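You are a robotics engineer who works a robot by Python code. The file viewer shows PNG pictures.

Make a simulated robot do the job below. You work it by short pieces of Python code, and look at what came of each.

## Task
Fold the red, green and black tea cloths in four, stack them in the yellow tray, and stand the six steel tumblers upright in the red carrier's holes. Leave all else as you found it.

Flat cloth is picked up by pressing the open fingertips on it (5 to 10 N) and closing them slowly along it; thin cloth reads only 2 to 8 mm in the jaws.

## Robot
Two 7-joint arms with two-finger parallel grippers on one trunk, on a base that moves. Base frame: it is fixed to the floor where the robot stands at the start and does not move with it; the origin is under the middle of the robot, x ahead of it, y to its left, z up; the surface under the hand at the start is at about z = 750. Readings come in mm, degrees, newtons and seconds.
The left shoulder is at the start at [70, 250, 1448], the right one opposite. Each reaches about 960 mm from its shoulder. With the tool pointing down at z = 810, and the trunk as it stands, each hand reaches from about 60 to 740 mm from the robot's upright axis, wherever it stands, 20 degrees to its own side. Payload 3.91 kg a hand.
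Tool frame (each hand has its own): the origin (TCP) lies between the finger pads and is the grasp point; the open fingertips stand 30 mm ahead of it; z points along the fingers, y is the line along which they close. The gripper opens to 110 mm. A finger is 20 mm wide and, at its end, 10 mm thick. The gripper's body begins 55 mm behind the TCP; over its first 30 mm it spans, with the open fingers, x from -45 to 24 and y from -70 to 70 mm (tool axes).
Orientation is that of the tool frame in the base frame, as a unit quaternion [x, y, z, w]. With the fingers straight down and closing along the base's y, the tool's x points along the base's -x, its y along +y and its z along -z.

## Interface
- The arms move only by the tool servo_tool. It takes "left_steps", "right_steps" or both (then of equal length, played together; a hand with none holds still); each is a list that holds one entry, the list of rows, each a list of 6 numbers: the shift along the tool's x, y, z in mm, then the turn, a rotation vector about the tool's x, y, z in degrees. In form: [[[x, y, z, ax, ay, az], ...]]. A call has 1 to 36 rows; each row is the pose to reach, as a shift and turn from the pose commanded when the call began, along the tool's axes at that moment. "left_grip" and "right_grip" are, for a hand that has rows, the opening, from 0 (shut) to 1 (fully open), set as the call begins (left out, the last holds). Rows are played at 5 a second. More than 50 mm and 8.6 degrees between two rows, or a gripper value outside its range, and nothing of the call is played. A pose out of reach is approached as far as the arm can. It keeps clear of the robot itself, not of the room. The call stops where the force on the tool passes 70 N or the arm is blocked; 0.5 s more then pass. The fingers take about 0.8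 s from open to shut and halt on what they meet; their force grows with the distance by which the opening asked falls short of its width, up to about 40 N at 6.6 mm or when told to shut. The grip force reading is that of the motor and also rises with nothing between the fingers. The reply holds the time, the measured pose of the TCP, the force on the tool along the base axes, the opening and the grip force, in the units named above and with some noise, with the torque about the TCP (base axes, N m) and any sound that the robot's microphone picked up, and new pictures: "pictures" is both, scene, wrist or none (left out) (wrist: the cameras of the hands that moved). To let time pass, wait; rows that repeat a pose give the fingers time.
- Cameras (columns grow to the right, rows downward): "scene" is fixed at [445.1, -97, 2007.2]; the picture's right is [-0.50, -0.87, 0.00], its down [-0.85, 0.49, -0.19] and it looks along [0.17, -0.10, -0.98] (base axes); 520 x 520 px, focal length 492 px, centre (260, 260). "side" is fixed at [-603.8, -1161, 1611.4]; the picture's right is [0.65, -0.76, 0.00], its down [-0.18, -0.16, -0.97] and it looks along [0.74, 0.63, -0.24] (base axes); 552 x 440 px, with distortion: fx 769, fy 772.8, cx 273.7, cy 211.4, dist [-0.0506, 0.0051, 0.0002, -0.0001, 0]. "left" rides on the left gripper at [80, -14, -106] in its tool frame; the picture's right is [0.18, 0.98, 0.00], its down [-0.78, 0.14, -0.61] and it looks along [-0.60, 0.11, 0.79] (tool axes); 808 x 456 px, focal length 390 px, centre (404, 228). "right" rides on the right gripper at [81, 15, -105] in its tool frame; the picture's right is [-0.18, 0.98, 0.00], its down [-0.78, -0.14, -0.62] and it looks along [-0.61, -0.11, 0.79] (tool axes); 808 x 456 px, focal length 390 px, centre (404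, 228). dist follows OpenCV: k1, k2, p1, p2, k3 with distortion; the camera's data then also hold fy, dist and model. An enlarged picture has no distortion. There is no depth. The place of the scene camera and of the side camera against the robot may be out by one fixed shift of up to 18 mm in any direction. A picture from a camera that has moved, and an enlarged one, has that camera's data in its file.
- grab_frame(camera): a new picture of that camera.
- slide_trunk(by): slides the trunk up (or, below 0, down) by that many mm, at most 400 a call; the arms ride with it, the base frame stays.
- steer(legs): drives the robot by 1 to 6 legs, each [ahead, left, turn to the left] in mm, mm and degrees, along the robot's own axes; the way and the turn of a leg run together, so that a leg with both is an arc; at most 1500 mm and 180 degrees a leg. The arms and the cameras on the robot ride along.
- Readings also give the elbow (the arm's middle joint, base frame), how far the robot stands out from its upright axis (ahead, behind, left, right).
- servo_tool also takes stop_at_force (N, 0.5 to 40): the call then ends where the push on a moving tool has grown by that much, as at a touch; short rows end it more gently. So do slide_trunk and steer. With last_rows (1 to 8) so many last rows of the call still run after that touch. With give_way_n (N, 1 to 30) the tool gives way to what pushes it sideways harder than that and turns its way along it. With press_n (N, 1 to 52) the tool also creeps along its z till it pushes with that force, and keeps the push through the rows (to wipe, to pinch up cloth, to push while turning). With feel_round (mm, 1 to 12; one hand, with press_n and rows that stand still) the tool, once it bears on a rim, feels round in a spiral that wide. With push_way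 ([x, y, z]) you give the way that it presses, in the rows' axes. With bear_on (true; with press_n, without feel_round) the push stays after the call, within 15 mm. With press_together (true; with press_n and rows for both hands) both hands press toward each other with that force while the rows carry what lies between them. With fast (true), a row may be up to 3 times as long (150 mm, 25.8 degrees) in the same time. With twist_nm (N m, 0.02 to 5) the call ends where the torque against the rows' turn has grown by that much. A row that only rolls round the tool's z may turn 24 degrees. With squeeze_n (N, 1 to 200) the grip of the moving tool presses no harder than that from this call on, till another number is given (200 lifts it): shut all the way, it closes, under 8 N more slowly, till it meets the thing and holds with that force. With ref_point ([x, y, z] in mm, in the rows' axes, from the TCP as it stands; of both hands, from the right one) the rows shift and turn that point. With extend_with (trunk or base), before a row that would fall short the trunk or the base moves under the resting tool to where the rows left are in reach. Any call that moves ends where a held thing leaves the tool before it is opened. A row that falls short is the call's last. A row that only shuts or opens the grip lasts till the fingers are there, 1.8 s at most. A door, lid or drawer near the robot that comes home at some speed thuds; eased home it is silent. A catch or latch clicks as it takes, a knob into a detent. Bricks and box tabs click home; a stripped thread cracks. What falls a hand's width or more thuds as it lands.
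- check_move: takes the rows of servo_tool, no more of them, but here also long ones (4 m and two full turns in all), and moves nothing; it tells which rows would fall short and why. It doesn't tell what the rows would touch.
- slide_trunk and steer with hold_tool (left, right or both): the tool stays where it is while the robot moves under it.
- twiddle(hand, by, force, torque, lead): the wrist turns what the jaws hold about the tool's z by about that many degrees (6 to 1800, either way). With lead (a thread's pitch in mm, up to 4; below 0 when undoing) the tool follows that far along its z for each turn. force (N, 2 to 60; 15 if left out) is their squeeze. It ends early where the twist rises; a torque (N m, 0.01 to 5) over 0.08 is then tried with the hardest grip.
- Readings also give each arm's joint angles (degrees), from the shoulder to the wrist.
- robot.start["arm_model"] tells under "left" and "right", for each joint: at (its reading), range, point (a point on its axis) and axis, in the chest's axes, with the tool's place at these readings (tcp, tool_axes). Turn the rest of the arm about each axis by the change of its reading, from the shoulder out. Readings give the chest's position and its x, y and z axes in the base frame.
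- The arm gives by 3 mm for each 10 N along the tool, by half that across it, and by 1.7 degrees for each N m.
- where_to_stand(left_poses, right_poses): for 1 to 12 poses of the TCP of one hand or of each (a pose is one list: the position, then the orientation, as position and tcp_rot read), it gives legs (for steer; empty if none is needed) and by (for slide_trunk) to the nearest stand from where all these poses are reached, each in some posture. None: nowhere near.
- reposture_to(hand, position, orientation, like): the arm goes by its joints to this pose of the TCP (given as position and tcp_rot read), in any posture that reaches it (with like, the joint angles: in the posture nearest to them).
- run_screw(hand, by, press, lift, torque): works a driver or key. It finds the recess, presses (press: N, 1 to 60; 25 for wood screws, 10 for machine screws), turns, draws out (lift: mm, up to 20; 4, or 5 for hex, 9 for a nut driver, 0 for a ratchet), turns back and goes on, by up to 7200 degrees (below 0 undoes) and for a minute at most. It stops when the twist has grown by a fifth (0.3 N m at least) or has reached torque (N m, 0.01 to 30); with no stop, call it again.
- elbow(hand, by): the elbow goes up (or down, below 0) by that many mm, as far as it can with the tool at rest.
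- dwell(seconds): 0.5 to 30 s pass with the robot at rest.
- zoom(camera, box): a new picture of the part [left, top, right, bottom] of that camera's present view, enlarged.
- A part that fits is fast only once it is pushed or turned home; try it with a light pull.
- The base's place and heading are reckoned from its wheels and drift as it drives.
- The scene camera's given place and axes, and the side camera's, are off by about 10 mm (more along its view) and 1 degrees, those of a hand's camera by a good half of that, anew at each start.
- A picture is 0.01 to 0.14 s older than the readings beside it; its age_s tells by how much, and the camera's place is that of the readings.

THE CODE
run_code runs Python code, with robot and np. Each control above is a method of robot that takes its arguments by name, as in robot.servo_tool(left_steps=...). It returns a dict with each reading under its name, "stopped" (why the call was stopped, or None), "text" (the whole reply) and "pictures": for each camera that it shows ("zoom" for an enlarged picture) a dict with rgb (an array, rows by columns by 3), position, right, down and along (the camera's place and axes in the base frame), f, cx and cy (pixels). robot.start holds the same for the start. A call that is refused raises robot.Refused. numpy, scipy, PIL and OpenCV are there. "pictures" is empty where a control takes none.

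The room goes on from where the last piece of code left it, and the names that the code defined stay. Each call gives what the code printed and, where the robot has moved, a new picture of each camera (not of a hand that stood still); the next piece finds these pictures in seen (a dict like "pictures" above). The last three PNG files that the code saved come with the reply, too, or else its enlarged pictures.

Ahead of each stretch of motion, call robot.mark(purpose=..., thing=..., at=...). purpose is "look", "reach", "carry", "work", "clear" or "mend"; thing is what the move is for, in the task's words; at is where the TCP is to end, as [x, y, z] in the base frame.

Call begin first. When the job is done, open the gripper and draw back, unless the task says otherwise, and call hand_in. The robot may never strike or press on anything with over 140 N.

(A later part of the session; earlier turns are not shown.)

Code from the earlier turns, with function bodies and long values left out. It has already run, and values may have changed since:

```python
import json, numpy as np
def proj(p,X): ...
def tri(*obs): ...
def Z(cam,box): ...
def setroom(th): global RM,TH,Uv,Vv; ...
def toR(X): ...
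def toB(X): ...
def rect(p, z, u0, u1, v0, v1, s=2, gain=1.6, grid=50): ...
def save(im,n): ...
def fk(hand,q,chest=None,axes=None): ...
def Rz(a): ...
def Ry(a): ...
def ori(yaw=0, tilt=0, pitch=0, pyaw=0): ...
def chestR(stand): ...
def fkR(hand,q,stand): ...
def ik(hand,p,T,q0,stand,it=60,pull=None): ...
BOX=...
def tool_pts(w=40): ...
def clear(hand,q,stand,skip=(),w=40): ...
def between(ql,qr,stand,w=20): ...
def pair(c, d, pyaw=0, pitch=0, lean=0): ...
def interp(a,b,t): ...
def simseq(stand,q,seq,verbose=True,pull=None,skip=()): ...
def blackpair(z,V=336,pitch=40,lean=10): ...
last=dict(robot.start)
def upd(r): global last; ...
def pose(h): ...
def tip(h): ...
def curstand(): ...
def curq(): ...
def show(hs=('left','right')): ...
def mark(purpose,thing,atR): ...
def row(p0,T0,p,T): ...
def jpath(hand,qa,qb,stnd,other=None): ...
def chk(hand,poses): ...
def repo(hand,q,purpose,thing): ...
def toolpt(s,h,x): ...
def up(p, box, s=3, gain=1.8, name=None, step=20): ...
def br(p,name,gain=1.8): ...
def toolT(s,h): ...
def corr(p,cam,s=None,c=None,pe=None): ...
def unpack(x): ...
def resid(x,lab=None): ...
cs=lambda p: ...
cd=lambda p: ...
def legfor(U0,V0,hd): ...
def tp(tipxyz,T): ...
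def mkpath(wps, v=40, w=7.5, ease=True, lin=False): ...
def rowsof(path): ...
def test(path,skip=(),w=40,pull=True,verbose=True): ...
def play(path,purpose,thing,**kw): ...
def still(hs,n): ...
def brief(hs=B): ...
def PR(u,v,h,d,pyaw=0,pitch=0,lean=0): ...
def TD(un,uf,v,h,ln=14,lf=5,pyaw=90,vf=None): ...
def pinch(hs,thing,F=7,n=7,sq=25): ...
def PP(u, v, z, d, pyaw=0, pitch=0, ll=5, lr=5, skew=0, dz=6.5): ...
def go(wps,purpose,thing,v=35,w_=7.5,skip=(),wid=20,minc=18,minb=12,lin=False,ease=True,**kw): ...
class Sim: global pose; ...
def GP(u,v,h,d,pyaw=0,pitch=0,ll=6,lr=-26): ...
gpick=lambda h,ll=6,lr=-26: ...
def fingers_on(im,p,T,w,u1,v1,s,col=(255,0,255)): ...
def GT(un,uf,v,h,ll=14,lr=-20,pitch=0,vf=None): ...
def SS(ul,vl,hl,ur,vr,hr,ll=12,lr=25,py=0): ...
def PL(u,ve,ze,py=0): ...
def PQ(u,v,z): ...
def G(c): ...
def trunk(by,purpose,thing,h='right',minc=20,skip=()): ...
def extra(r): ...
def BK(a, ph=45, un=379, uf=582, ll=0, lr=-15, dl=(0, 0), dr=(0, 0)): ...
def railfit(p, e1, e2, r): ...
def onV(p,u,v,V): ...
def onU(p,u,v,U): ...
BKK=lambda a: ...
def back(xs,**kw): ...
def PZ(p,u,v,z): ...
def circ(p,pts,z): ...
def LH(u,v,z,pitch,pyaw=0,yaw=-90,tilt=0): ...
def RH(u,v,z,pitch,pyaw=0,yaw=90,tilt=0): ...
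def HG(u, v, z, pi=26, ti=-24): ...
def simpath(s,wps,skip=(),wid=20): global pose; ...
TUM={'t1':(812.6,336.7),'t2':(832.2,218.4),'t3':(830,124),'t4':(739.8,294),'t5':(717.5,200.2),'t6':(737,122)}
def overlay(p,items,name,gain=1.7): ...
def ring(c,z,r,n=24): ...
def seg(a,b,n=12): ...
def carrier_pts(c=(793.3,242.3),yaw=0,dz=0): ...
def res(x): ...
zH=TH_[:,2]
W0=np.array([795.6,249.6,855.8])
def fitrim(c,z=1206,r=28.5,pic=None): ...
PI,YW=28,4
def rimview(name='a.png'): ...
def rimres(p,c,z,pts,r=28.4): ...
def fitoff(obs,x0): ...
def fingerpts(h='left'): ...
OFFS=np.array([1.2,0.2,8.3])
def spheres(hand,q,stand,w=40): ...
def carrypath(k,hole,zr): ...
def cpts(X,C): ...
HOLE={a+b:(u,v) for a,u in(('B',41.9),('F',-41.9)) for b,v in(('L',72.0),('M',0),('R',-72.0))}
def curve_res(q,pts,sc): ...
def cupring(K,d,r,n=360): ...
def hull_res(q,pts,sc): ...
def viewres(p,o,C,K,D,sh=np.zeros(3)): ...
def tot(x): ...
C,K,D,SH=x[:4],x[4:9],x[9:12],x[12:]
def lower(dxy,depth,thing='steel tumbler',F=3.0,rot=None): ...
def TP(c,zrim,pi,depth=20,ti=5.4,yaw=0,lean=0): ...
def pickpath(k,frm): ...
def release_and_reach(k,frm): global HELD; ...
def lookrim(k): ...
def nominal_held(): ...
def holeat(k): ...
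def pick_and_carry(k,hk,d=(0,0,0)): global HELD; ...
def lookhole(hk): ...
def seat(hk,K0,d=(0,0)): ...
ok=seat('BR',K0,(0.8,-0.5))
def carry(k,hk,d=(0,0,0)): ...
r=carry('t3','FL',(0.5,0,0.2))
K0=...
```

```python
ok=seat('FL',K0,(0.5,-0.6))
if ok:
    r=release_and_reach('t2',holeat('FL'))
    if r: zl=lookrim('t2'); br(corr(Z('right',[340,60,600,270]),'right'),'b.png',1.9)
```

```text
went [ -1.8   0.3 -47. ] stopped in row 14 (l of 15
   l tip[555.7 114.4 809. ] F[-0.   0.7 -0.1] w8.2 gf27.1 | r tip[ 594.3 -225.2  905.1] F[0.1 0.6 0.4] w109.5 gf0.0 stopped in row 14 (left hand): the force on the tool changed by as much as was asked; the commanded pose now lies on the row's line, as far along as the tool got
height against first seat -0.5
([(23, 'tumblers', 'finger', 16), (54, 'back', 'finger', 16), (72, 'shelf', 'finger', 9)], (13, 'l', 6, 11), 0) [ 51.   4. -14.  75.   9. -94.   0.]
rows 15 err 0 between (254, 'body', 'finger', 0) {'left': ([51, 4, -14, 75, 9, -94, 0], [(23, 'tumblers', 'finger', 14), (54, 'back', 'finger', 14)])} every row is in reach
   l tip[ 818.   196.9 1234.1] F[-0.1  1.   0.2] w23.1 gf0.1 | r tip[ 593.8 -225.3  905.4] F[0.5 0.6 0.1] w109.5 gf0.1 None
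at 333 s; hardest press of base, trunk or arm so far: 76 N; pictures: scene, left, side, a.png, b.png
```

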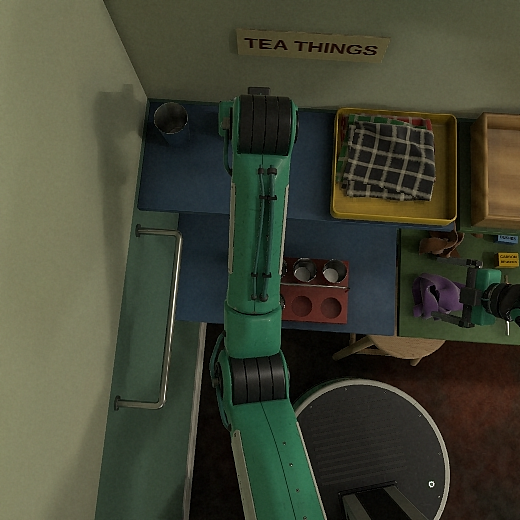

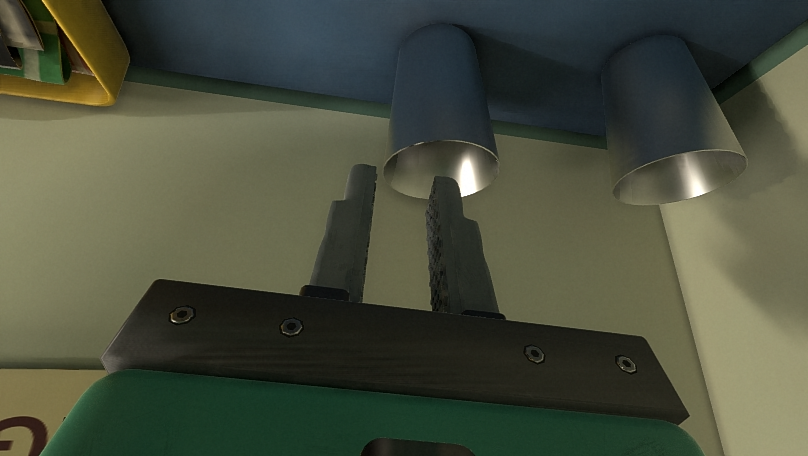

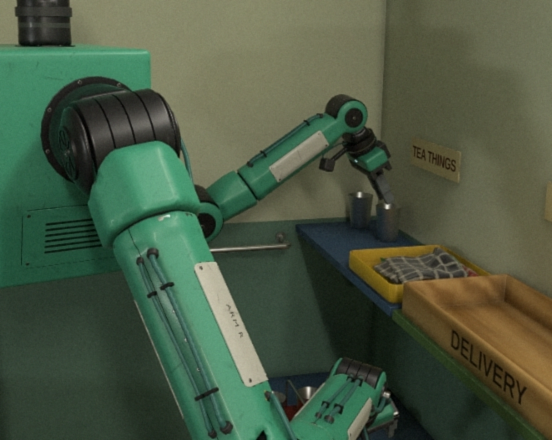

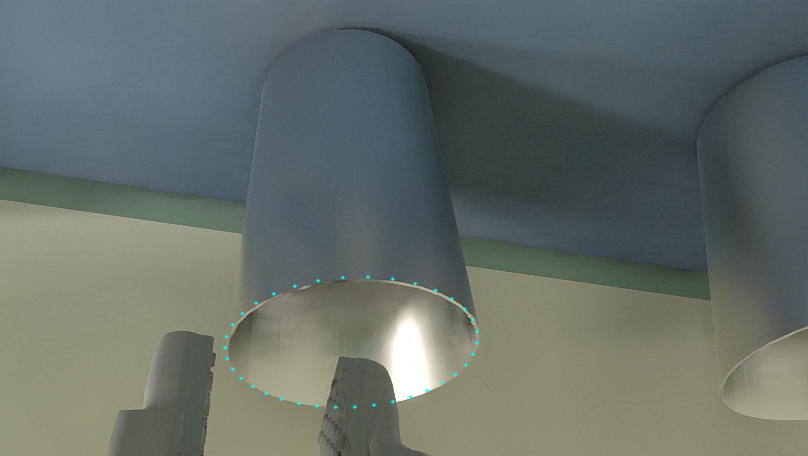

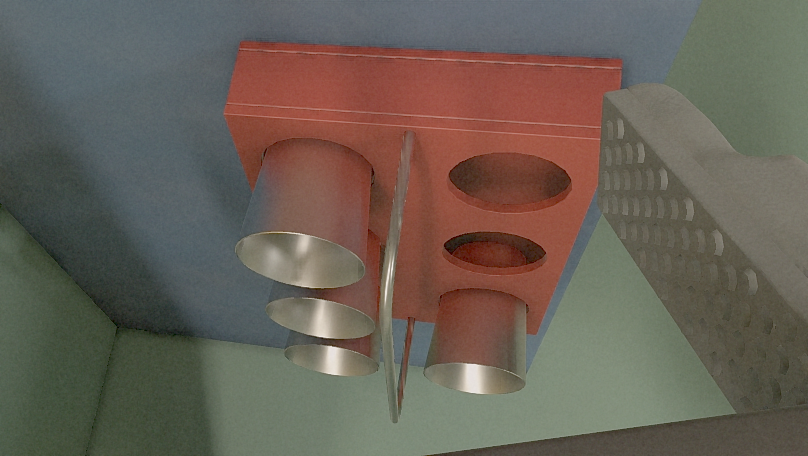

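```python
r=pick_and_carry('t2','FM',(0.5,0.2,0.2))
if r: zl,zr,K0=lookhole('FM')
```

```text
rows 4 err 0 between (364, 'upper', 'upper', 0) {'left': ([52, 3, -15, 67, 9, -89, 0], [(33, 'back', 'finger', 3), (66, 'shelf', 'finger', 3)])} every row is in reach
   l tip[ 837.9  197.8 1195.1] F[0.1 0.8 0.4] w23.1 gf0.0 | r tip[ 594.4 -225.3  905.1] F[0.7 0.5 0.5] w109.5 gf0.0 None
   l tip[ 837.8  197.4 1195.4] F[1.  0.5 2.5] w7.5 gf28.9 | r tip[ 594.3 -225.5  905.1] F[0.7 0.6 0.4] w109.5 gf0.1 None
rows 17 err 0 between (188, 'body', 'finger', 16) {'left': ([0, 7, -28, 93, -8, -65, 19], [(13, 'handle', 'cup', 16), (20, 'carrier', 'cup', 16)])} every row is in reach
   l tip[555.2  43.6 854.9] F[-0.   0.7 -0.4] w7.5 gf28.3 | r tip[ 594.3 -225.4  905.2] F[0.6 0.2 0.4] w109.5 gf0.1 None
nominal rim [550.8  65.6 874.7] hole [551.4  65.4]
at 340 s; hardest press of base, trunk or arm so far: 76 N; pictures: scene, left, side, a.png, b.png
```

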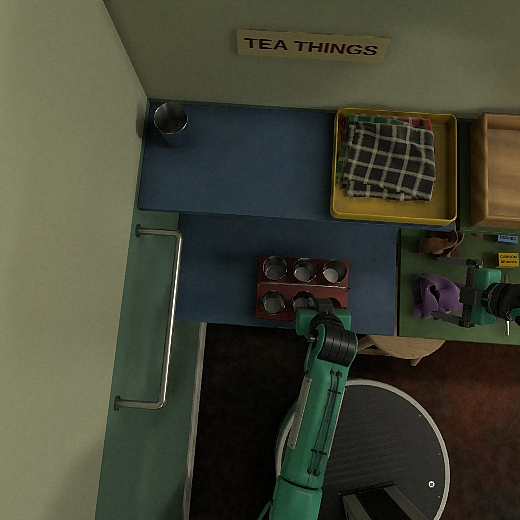

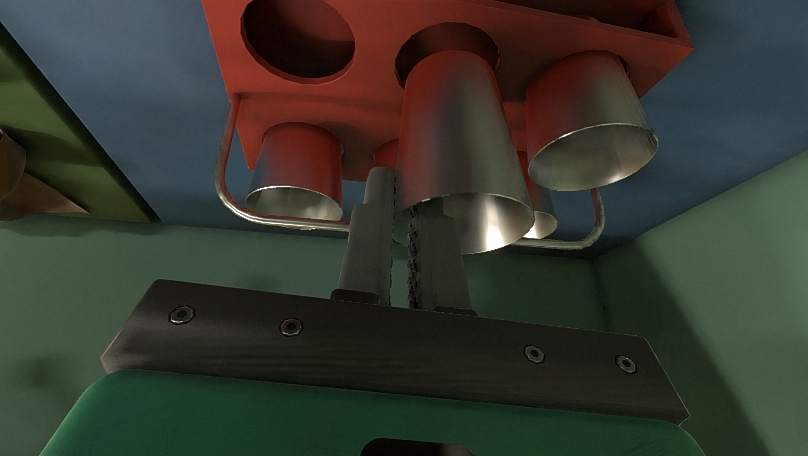

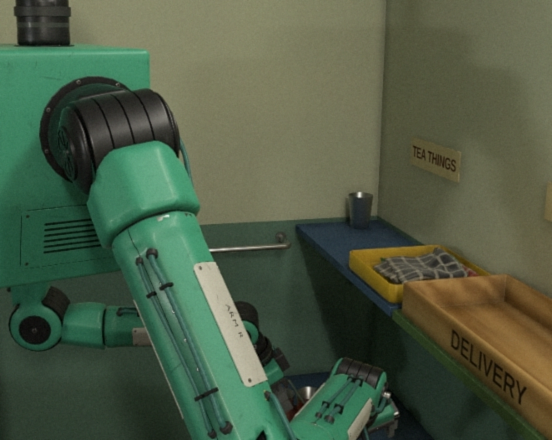

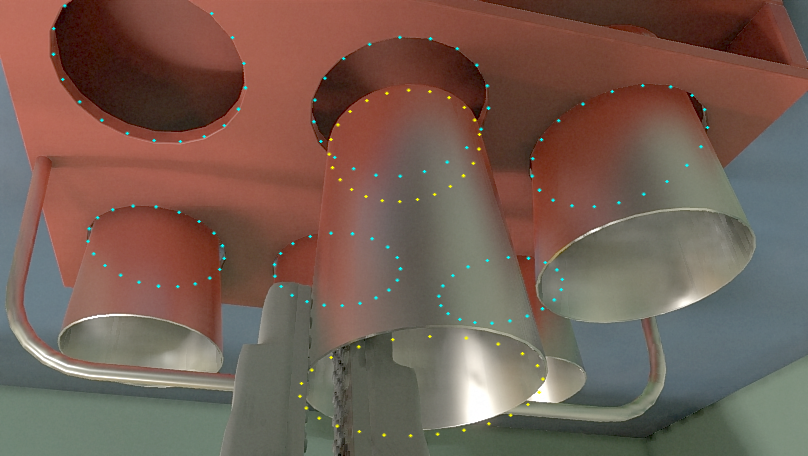

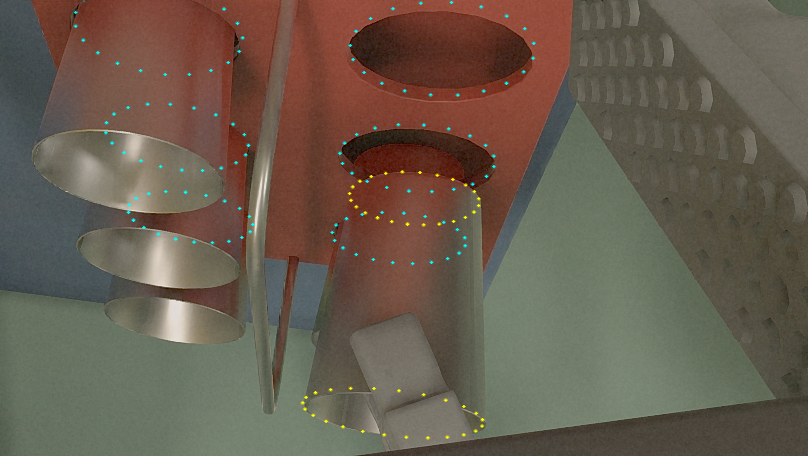

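```python
ok=seat('FM',K0,(0.9,-0.4))
if ok:
    r=release_and_reach('t1',holeat('FM'))
    if r: zl=lookrim('t1'); br(corr(Z('right',[340,60,600,270]),'right'),'b.png',1.9)
```

```text
went [  1.7   0.3 -43.2] stopped in row 13 (l of 14
   l tip[557.1  43.9 811.8] F[ 0.   0.9 -0.2] w7.5 gf28.5 | r tip[ 594.4 -225.4  905.1] F[0.9 0.1 0.4] w109.5 gf0.1 stopped in row 13 (left hand): the force on the tool changed by as much as was asked; the commanded pose now lies on the row's line, as far along as the tool got
height against first seat 2.4
([(23, 'tumblers', 'finger', 17), (24, 'lwall', 'body', 17), (51, 'rail', 'upper', 14)], (14, 'l', 6, 11), 0) [ 52.  14. -10.  72.  17. -91.  -7.]
rows 17 err 0 between (186, 'body', 'finger', 0) {'left': ([52, 14, -10, 72, 17, -91, -7], [(23, 'tumblers', 'finger', 16), (24, 'lwall', 'body', 16)])} every row is in reach
   l tip[ 798.   314.1 1235.2] F[-0.3  0.8  0.2] w23.5 gf0.1 | r tip[ 594.  -225.3  905.3] F[0.9 0.5 0.4] w109.5 gf0.1 None
at 348 s; hardest press of base, trunk or arm so far: 76 N; pictures: scene, left, side, a.png, b.png
```

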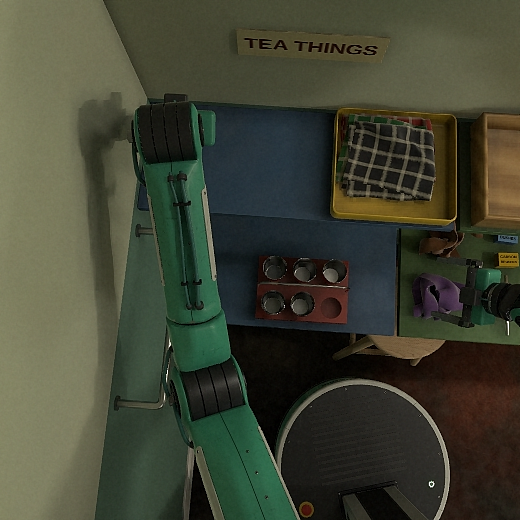

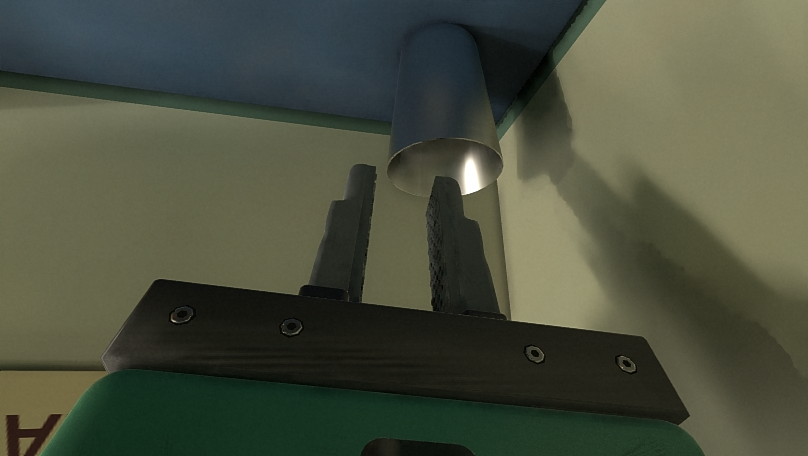

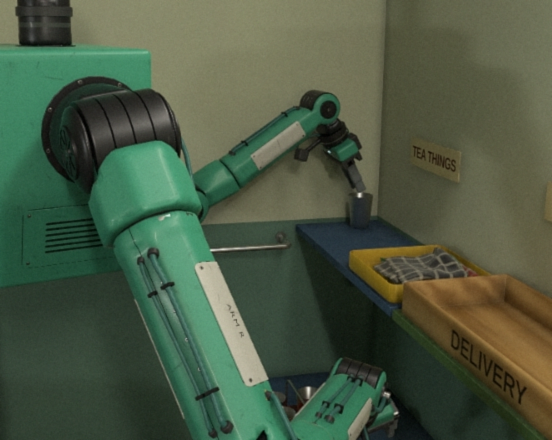

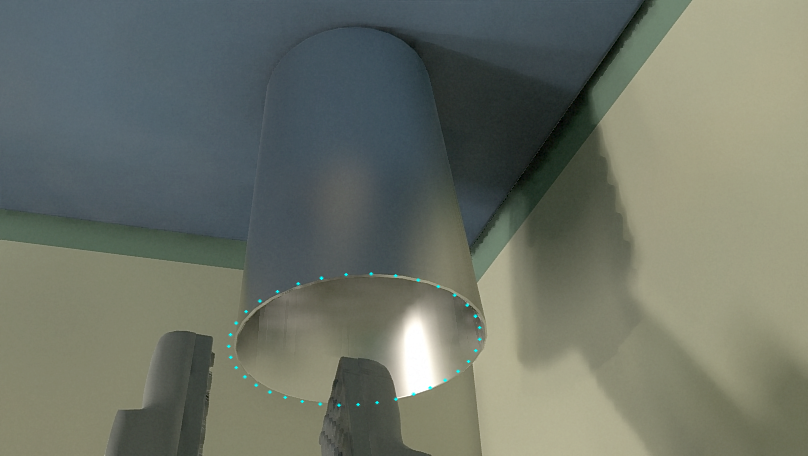

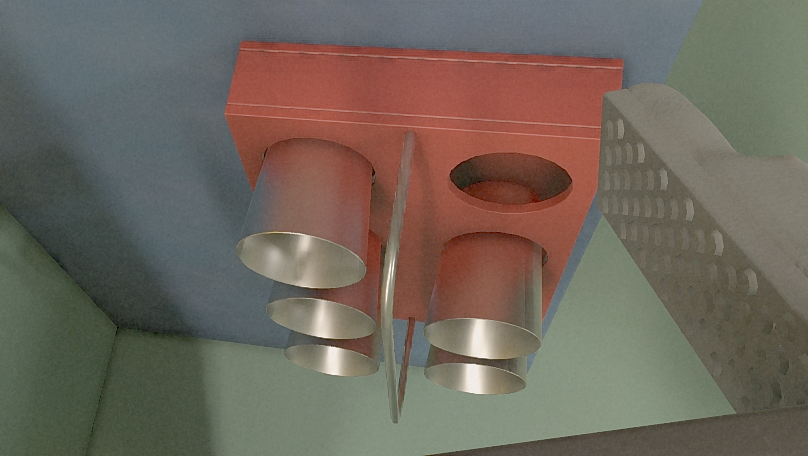

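```python
r=pick_and_carry('t1','FR',(0,1.4,0))
if r: zl,zr,K0=lookhole('FR')
```

```text
rows 4 err 0 between (364, 'upper', 'upper', 0) {'left': ([53, 12, -11, 64, 16, -86, -8], [(23, 'lwall', 'body', 2), (56, 'back', 'finger', 2)])} every row is in reach
   l tip[ 818.3  316.1 1194.2] F[0.1 0.8 0.3] w23.5 gf0.0 | r tip[ 594.3 -225.3  905.2] F[0.9 0.4 0.2] w109.5 gf0.1 None
   l tip[ 818.3  315.9 1194.3] F[-0.1  0.7  0.8] w7.8 gf27.3 | r tip[ 594.2 -225.3  905.2] F[0.6 0.3 0.4] w109.5 gf0.0 None
rows 18 err 0 between (119, 'body', 'finger', 17) {'left': ([2, 4, -37, 91, -13, -67, 28], [(12, 'handle', 'cup', 17), (20, 'carrier', 'cup', 17)])} every row is in reach
   l tip[558.3 -30.7 855.6] F[ 0.1  0.7 -0.4] w7.8 gf26.8 | r tip[ 594.4 -225.8  905.1] F[0.6 0.5 0.2] w109.5 gf0.0 None
nominal rim [553.6  -8.7 875.4] hole [551.6  -6.6]
at 354 s; hardest press of base, trunk or arm so far: 76 N; pictures: scene, left, side, a.png, b.png
```

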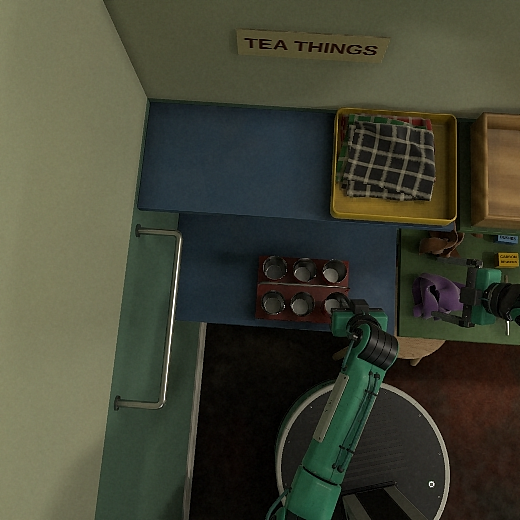

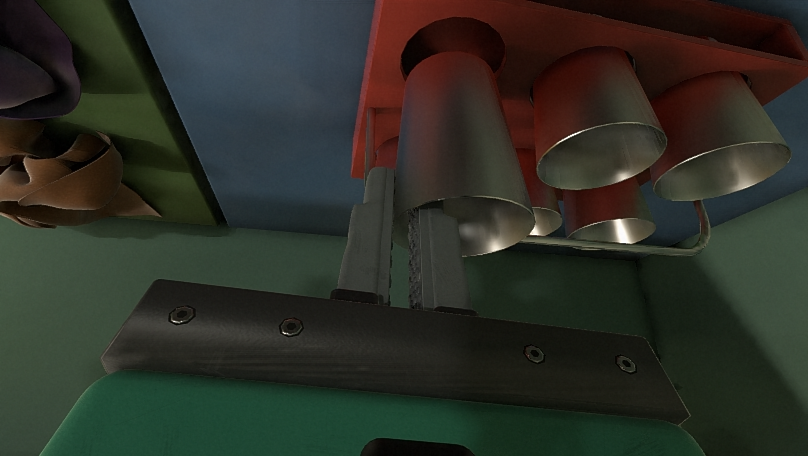

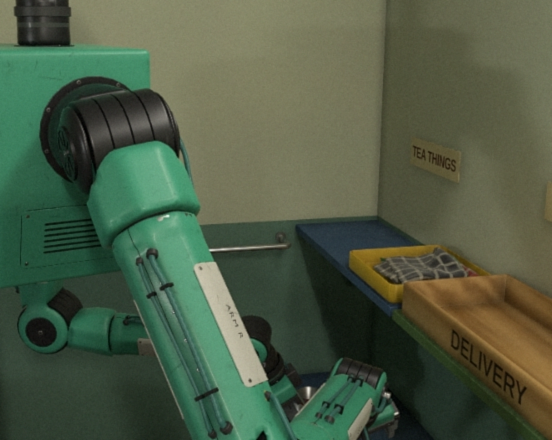

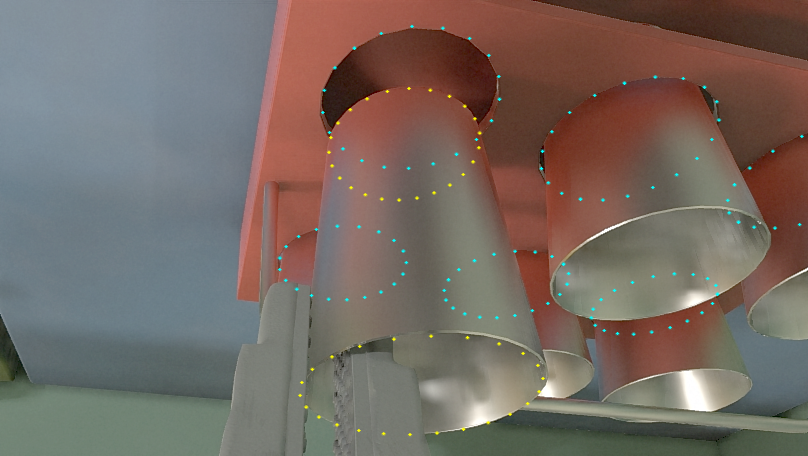

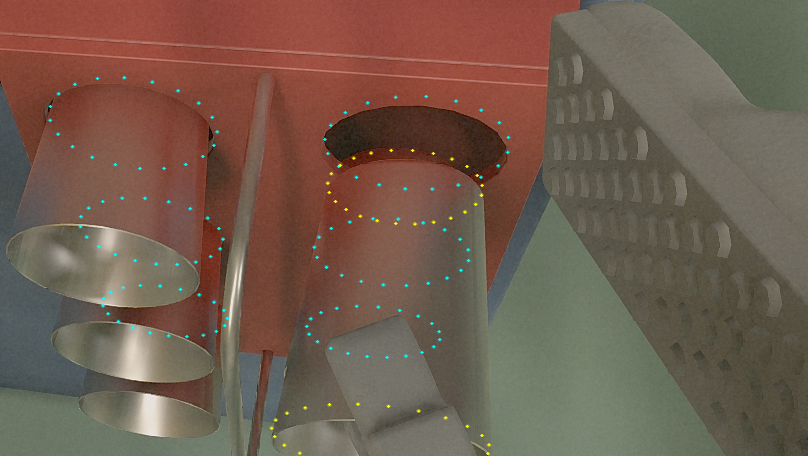

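```python
ok=seat('FR',K0,(0.7,-0.6))
HELD=None; BOX['tumblers']=((520,-38,779),(666,168,832))
p,T=pose('left')
W1=np.array([593.0,66.5,856.3])
wH=[{'left':(p+[0,0,35],T)},{'left':(p+[-2,4,80],T)},HG(*(W1-62*zH+[0,0,12]),45,-20),HG(*(W1-34*zH),45,-20)]
s=Sim(); print(simpath(s,wH,skip=('carrier',),wid=19),s.q['left'].round())
print(simpath(s,[HG(*W1,45,-20)],skip=('carrier','handle'),wid=19),s.q['left'].round())
print(simpath(s,[HG(*(W1+[3,2,16]),45,-20),HG(720,185,874,45,-20),HG(*(W0+[-8,-4,15]),45,-20),HG(*W0,45,-20)],skip=('carrier','handle','tumblers'),wid=5),s.q['left'].round())
```

```text
went [ -1.3   1.7 -45.1] stopped in row 14 (l of 15
   l tip[556.9 -29.  810.5] F[ 0.2  0.8 -0.1] w7.8 gf27.0 | r tip[ 594.6 -225.6  905.1] F[0.6 0.3 0.1] w109.5 gf0.1 stopped in row 14 (left hand): the force on the tool changed by as much as was asked; the commanded pose now lies on the row's line, as far along as the tool got
height against first seat 1.1
([(1, 'tumblers', 'finger', 0), (17, 'handle', 'finger', 15), (88, 'table', 'finger', 0)], (26, 'l', 2, 0), 0) [ 18.  23. -65.  89. -24. -67. -22.]
([(2, 'tumblers', 'finger', 0), (91, 'table', 'finger', 0), (104, 'rail', 'fore', 0)], (44, 'l', 2, 0), 0) [ 20.  21. -65.  82. -23. -63. -21.]
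([(42, 'rail', 'fore', 5), (45, 'shelf', 'fore', 7), (66, 'back', 'finger', 8)], (27, 'l', 4, 8), 0) [ 44.  10. -61.  29.  -6. -27. -33.]
at 358 s; hardest press of base, trunk or arm so far: 76 N; pictures: scene, left, side
```

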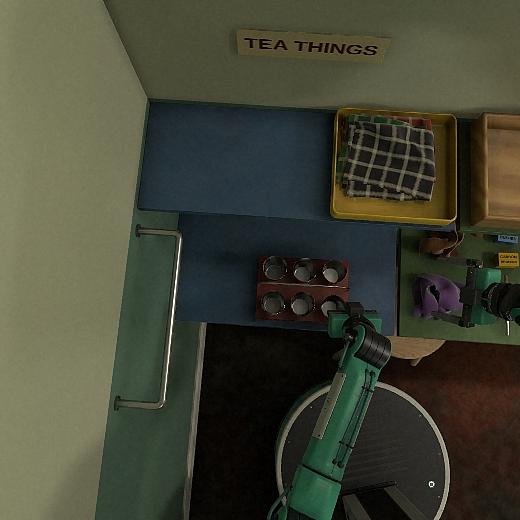

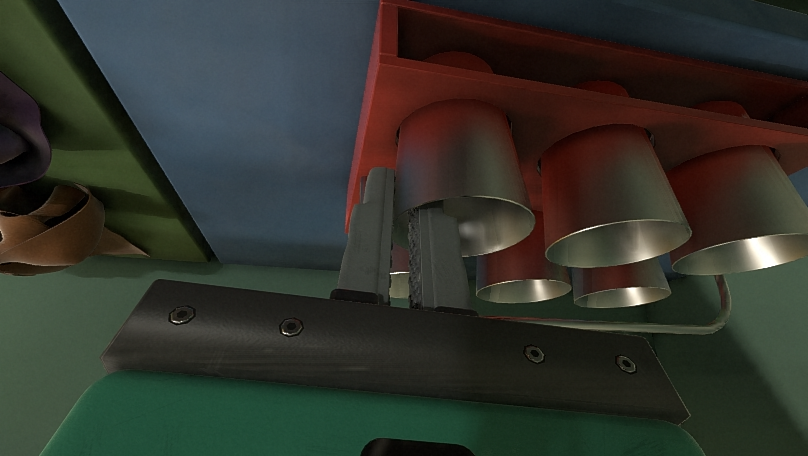

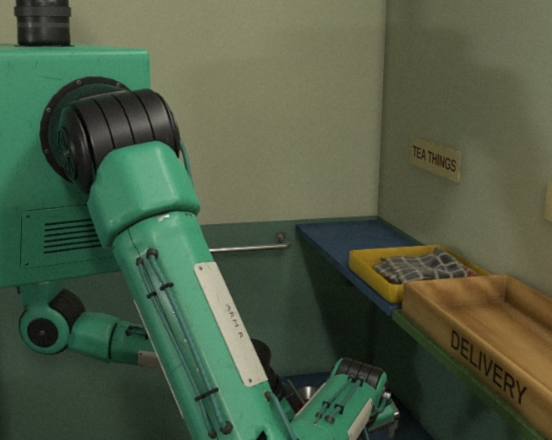

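```python
if ok:
    mark('clear','steel tumbler',pose('left')[0]+[0,0,80])
    upd(robot.servo_tool(**still(('left',),1),left_grip=0.18))
    r=go(wH,'reach','red carrier',v=36,w_=8,wid=19,skip=('carrier','tumblers'),minc=10); show()
    zl=corr(Z('left',[150,0,560,300]),'left')
    def wirepts(W): return seg(W+[0,-90,0],W+[0,90,0],19)
    overlay(zl,[(wirepts(W1),(255,0,255))]+[(cpts(ring(HOLE[k],46,28.5,24),C),(0,255,255)) for k in HOLE],'a.png',1.7)
    br(corr(Z('right',[340,60,600,270]),'right'),'b.png',1.9)
```

```text
rows 16 err 0 between (114, 'body', 'finger', 0) {'left': ([18, 23, -65, 89, -24, -67, -22], [(17, 'handle', 'finger', 15), (110, 'rail', 'fore', 15)])} every row is in reach
t 361.7 stopped None stand [  84.4 -201.2   14.8 1469.6]
  left tip [579.9  60.3 869. ] z [0.67, 0.34, -0.66] F [-0.3  1.   0.8] w 19.7 gf 0.0 q [ 17  23 -64  90 -24 -67 -22] el [ 163.  223. 1113.] [(19, 'tumblers', 'finger'), (25, 'handle', 'finger')]
  right tip [ 594.4 -225.5  905.1] z [0.23, 0.54, -0.81] F [0.7 0.1 0.2] w 109.5 gf 0.0 q [  7  38 -42 103  42 -47 -44] el [ 326. -639. 1151.] [(65, 'shelfR', 'body'), (86, 'crate', 'body')]
at 362 s; hardest press of base, trunk or arm so far: 76 N; pictures: scene, left, side, a.png, b.png
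```

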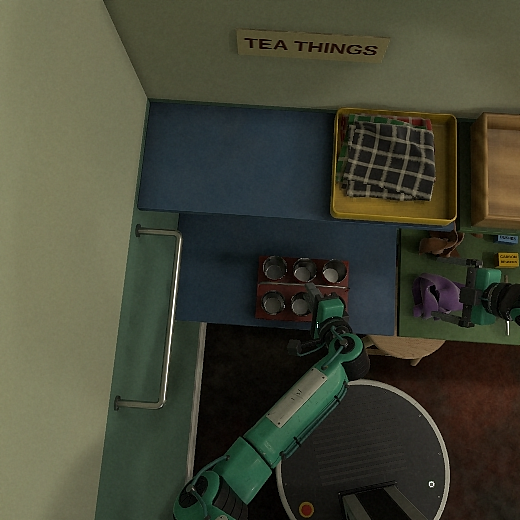

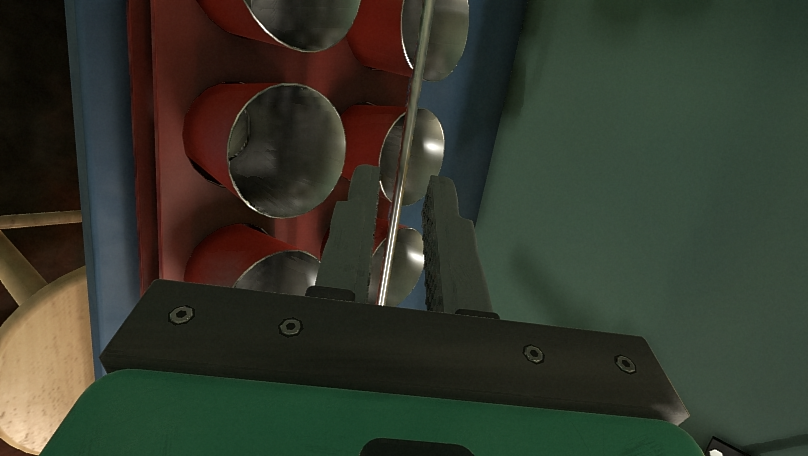

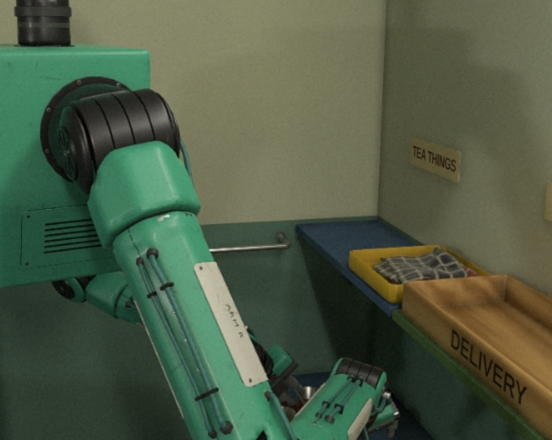

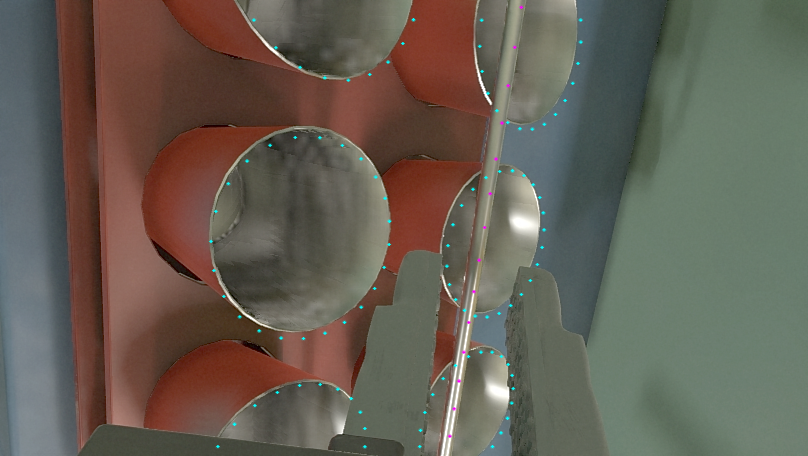

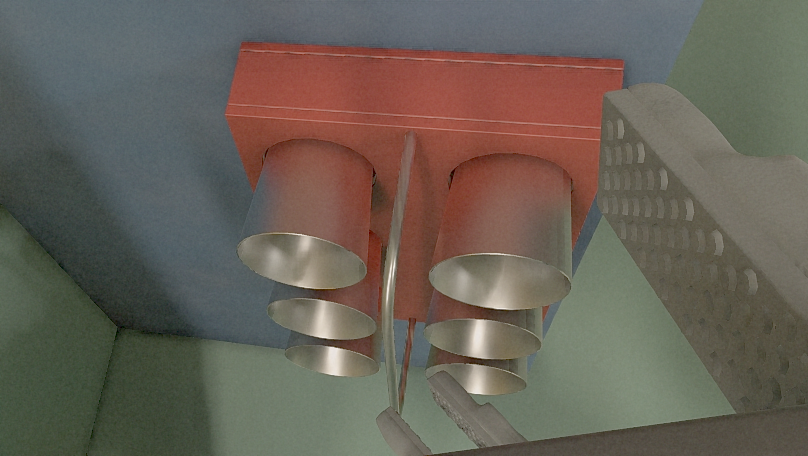

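```python
W1=np.array([592.8,68.0,856.2])
r=go([HG(*W1,45,-20)],'reach','red carrier',v=18,wid=19,skip=('handle','carrier','tumblers'),minc=12,ease=False); brief()
if r and np.linalg.norm(last['left_wrist_force'])<3:
    upd(robot.servo_tool(**still(('left',),1),left_grip=0.0,squeeze_n=200)); brief()
    W1g=tip('left')-14*zH; print(W1g.round(1))
    if 3<last['left_width']<5.5 and last['left_gripper_force']>35:
        r=go([HG(*(W1+[3,2,19]),45,-20)],'carry','red carrier',v=7,wid=5,skip=('handle','carrier','tumblers'),minc=12); brief()
print(last['left_moment'])
br(corr(Z('right',[340,60,600,270]),'right'),'b.png',1.9)
```

```text
rows 2 err 0 between (191, 'fore', 'body', 0) {'left': ([19, 21, -64, 82, -24, -62, -22], [(105, 'rail', 'fore', 1), (105, 'table', 'body', 1)])} every row is in reach
   l tip[602.1  73.  846.9] F[-0.1  1.2  1.1] w19.7 gf0.1 | r tip[ 594.3 -225.4  905.2] F[ 0.1 -0.1  0.4] w109.5 gf0.0 None
   l tip[601.5  73.  846.7] F[-0.8  1.2  0.8] w4.1 gf39.8 | r tip[ 594.2 -225.4  905.1] F[ 0.3 -0.1  0.1] w109.5 gf0.1 None
[592.2  68.2 856. ]
rows 4 err 0 between (194, 'fore', 'body', 0) {'left': ([19, 22, -63, 85, -22, -64, -24], [(100, 'rail', 'fore', 3), (114, 'lwall', 'upper', 3)])} every row is in reach
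   l tip[605.1  74.7 866.8] F[-0.3  1.1 -6.2] w4.1 gf39.8 | r tip[ 594.3 -225.3  905.1] F[0.4 0.1 0.4] w109.5 gf0.1 None
[-0.05, 0.19, -0.13]
at 365 s; hardest press of base, trunk or arm so far: 76 N; pictures: scene, left, side, b.png
```

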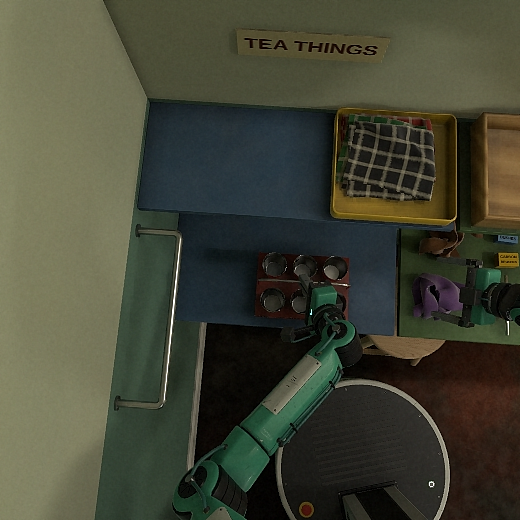

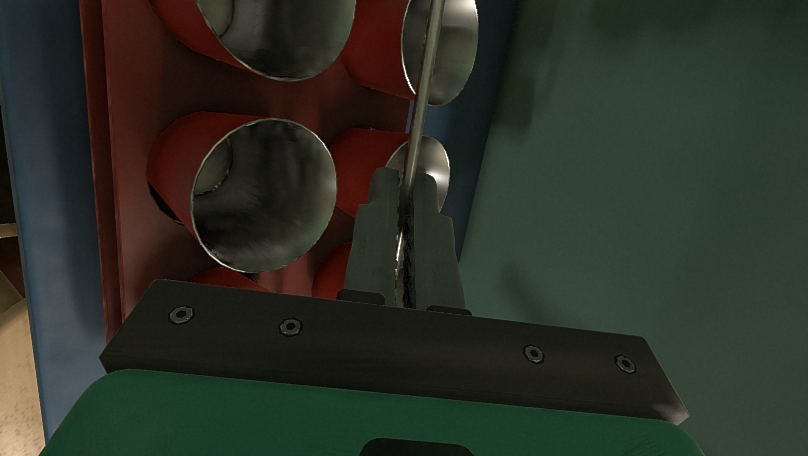

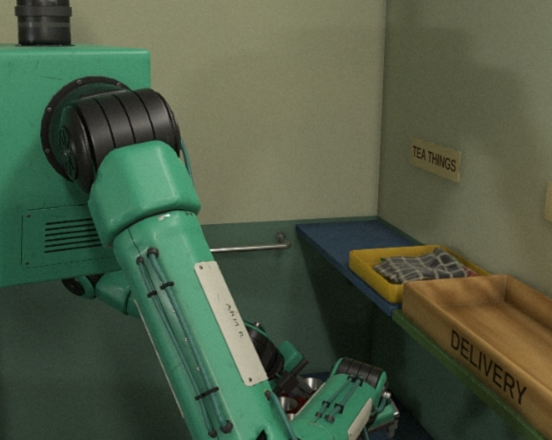

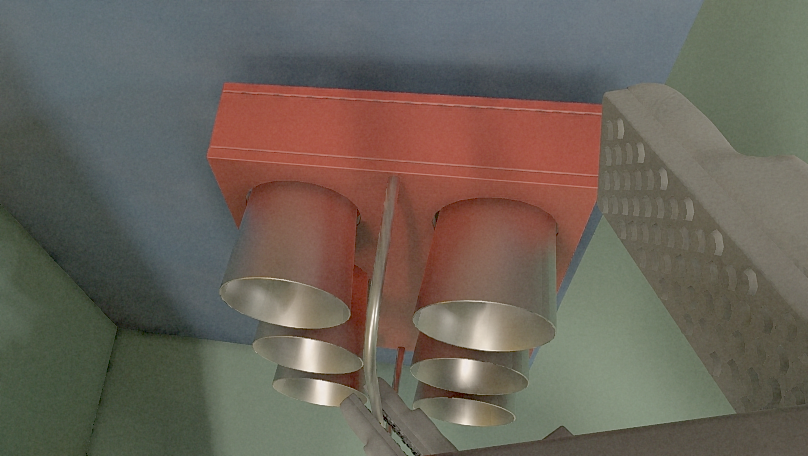

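```python
sk3=('handle','carrier','tumblers'); WE=W0+[-3,-0.5,0]
r=go([HG(715,185,874,45,-20),HG(*(WE+[-12,-6,15]),45,-20),HG(*(WE+[-1,0,8]),45,-20)],'carry','red carrier',v=24,wid=5,skip=sk3,minc=15); brief()
if r and not r['stopped'] and np.linalg.norm(last['left_wrist_force'][:2])<3.5:
    r=go([HG(*(WE+[0,0,-6]),45,-20)],'carry','red carrier',v=2.5,wid=5,skip=sk3,minc=15,ease=False,stop_at_force=7.5)
show(); print((tip('left')-14*zH).round(1))
br(corr(Z('right',[240,130,500,290]),'right'),'b.png',1.9)
```

```text
rows 13 err 0 between (205, 'fore', 'body', 0) {'left': ([43, 12, -61, 35, -5, -30, -34], [(39, 'rail', 'fore', 7), (81, 'shelf', 'fore', 7)])} every row is in reach
   l tip[801.2 252.7 855.2] F[-0.2  1.1 -6. ] w4.1 gf39.9 | r tip[ 594.5 -225.2  905. ] F[0.2 0.4 0.3] w109.5 gf0.0 None
rows 6 err 0 between (361, 'fore', 'finger', 2) {'left': ([43, 10, -60, 29, -8, -27, -33], [(49, 'shelf', 'fore', 0), (69, 'rail', 'fore', 0)])} every row is in reach
STOPPED stopped in row 5 (left hand): the force on the tool changed by as much as was asked; the commanded pose now lies on the row's line, as far along as the tool got
   stopped in row 5 (left hand) : the force on the tool changed by as much as was asked; the commanded pose now lies on the row's line, as far along as the tool got
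t 369.7 stopped stopped in row 5 (left hand): the force on the tool changed by as much as was asked; the commanded pose now lies on the row's line, as far along as the tool got stand [  86.3 -200.3   14.8 1469.8]
  left tip [801.1 254.  847. ] z [0.67, 0.34, -0.66] F [ 0.   0.9 -4.7] w 4.1 gf 39.8 q [ 42  12 -59  34  -7 -29 -34] el [ 332.  190. 1186.] [(41, 'tumblers', 'body'), (51, 'shelf', 'fore')]
  right tip [ 594.5 -225.1  905. ] z [0.23, 0.54, -0.81] F [0.4 0.3 0.4] w 109.5 gf 0.0 q [  7  38 -42 103  42 -47 -44] el [ 325. -640. 1151.] [(64, 'shelfR', 'body'), (84, 'crate', 'body')]
[791.8 249.2 856.3]
at 370 s; hardest press of base, trunk or arm so far: 76 N; pictures: scene, left, side, b.png
```

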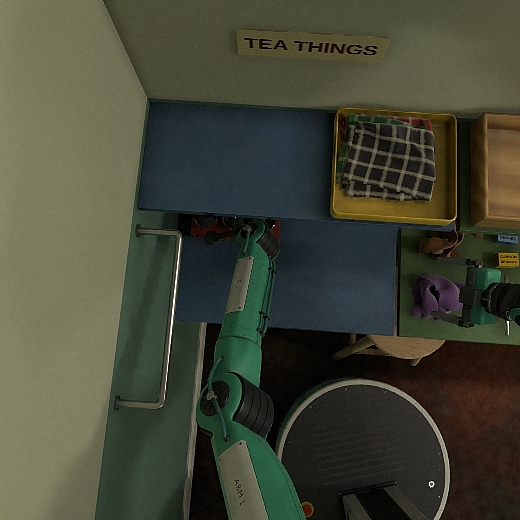

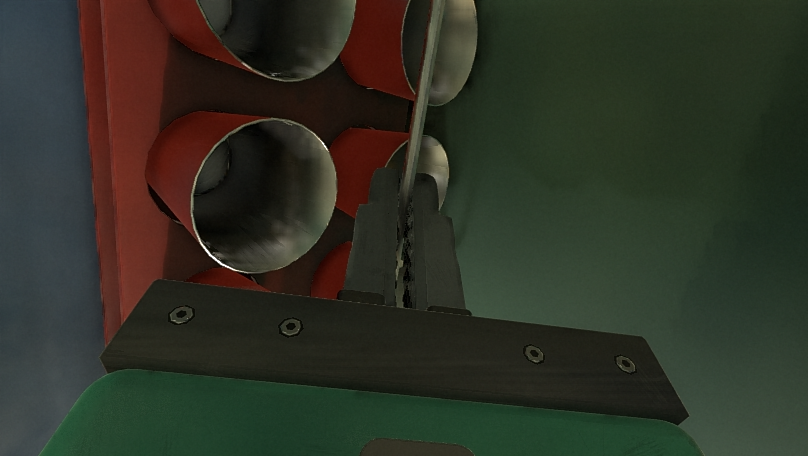

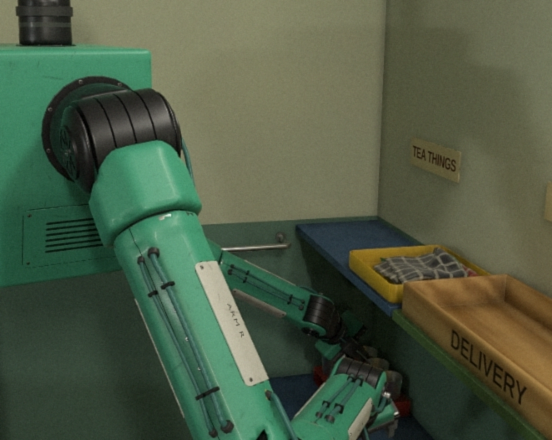

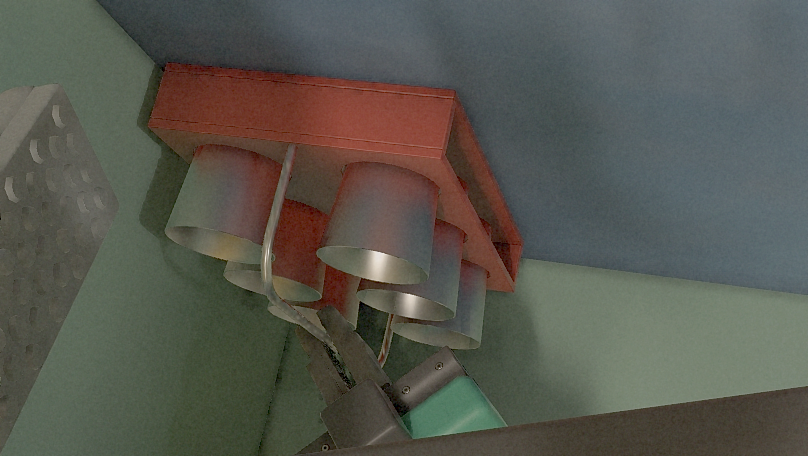

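```python
BOX['carrier']=((713,135,743),(872,362,785)); BOX['handle']=((789,138,743),(796,360,860)); BOX['tumblers']=((720,145,779),(865,352,832))
Wc=tip('left')-14*zH
mark('clear','red carrier',pose('left')[0]-60*zH)
upd(robot.servo_tool(**still(('left',),1),left_grip=0.18)); brief()
r=go([HG(*(Wc-40*zH),45,-20),HG(725,205,905,45,-20)],'clear','red carrier',v=28,wid=19,skip=sk3,minc=15); brief()
if r and not r['stopped']:
    r=go([HG(560,70,955,38,-16)],'clear','red carrier',v=40,wid=110,minc=12,left_grip=1.0)
show()
overlay(corr(Z('scene',[170,195,300,260]),'scene'),[(carrier_pts(dz=1),(0,255,255))],'a.png')
br(corr(Z('right',[240,130,500,290]),'right'),'b.png',1.9)
br(corr(Z('scene',[320,95,480,240]),'scene'),'c.png',1.3)
```

```text
l tip[801.8 254.2 847.8] F[-0.2  1.2  1.1] w20.1 gf0.1 | r tip[ 594.2 -225.4  905. ] F[0.4 0.4 0.5] w109.5 gf0.0 None
rows 5 err 0 between (326, 'fore', 'body', 4) {'left': ([34, 23, -59, 67, -7, -49, -34], [(29, 'rail', 'fore', 3), (51, 'shelf', 'fore', 3)])} every row is in reach
   l tip[733.9 210.  894.9] F[-0.3  1.2  1.1] w20.1 gf0.1 | r tip[ 594.2 -225.2  905.2] F[0.8 0.3 0.6] w109.5 gf0.1 None
rows 7 err 0 between (235, 'body', 'body', 6) {'left': ([21, 29, -62, 104, -8, -76, -34], [(30, 'rail', 'fore', 0), (49, 'tumblers', 'finger', 0)])} every row is in reach
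t 374.3 stopped None stand [  84.6 -200.7   14.8 1470. ]
  left tip [568.1  73.8 944.8] z [0.59, 0.28, -0.76] F [-0.2  1.1  0.7] w 110.2 gf 0.0 q [ 21  29 -62 104  -8 -77 -33] el [ 170.  267. 1140.] [(67, 'lwall', 'upper'), (81, 'rail', 'fore')]
  right tip [ 594.5 -225.3  905. ] z [0.23, 0.54, -0.81] F [0.2 0.  0.2] w 109.5 gf 0.1 q [  7  38 -42 102  42 -47 -44] el [ 325. -639. 1151.] [(65, 'shelfR', 'body'), (86, 'crate', 'body')]
at 374 s; hardest press of base, trunk or arm so far: 76 N; pictures: scene, left, side, a.png, b.png, c.png
```

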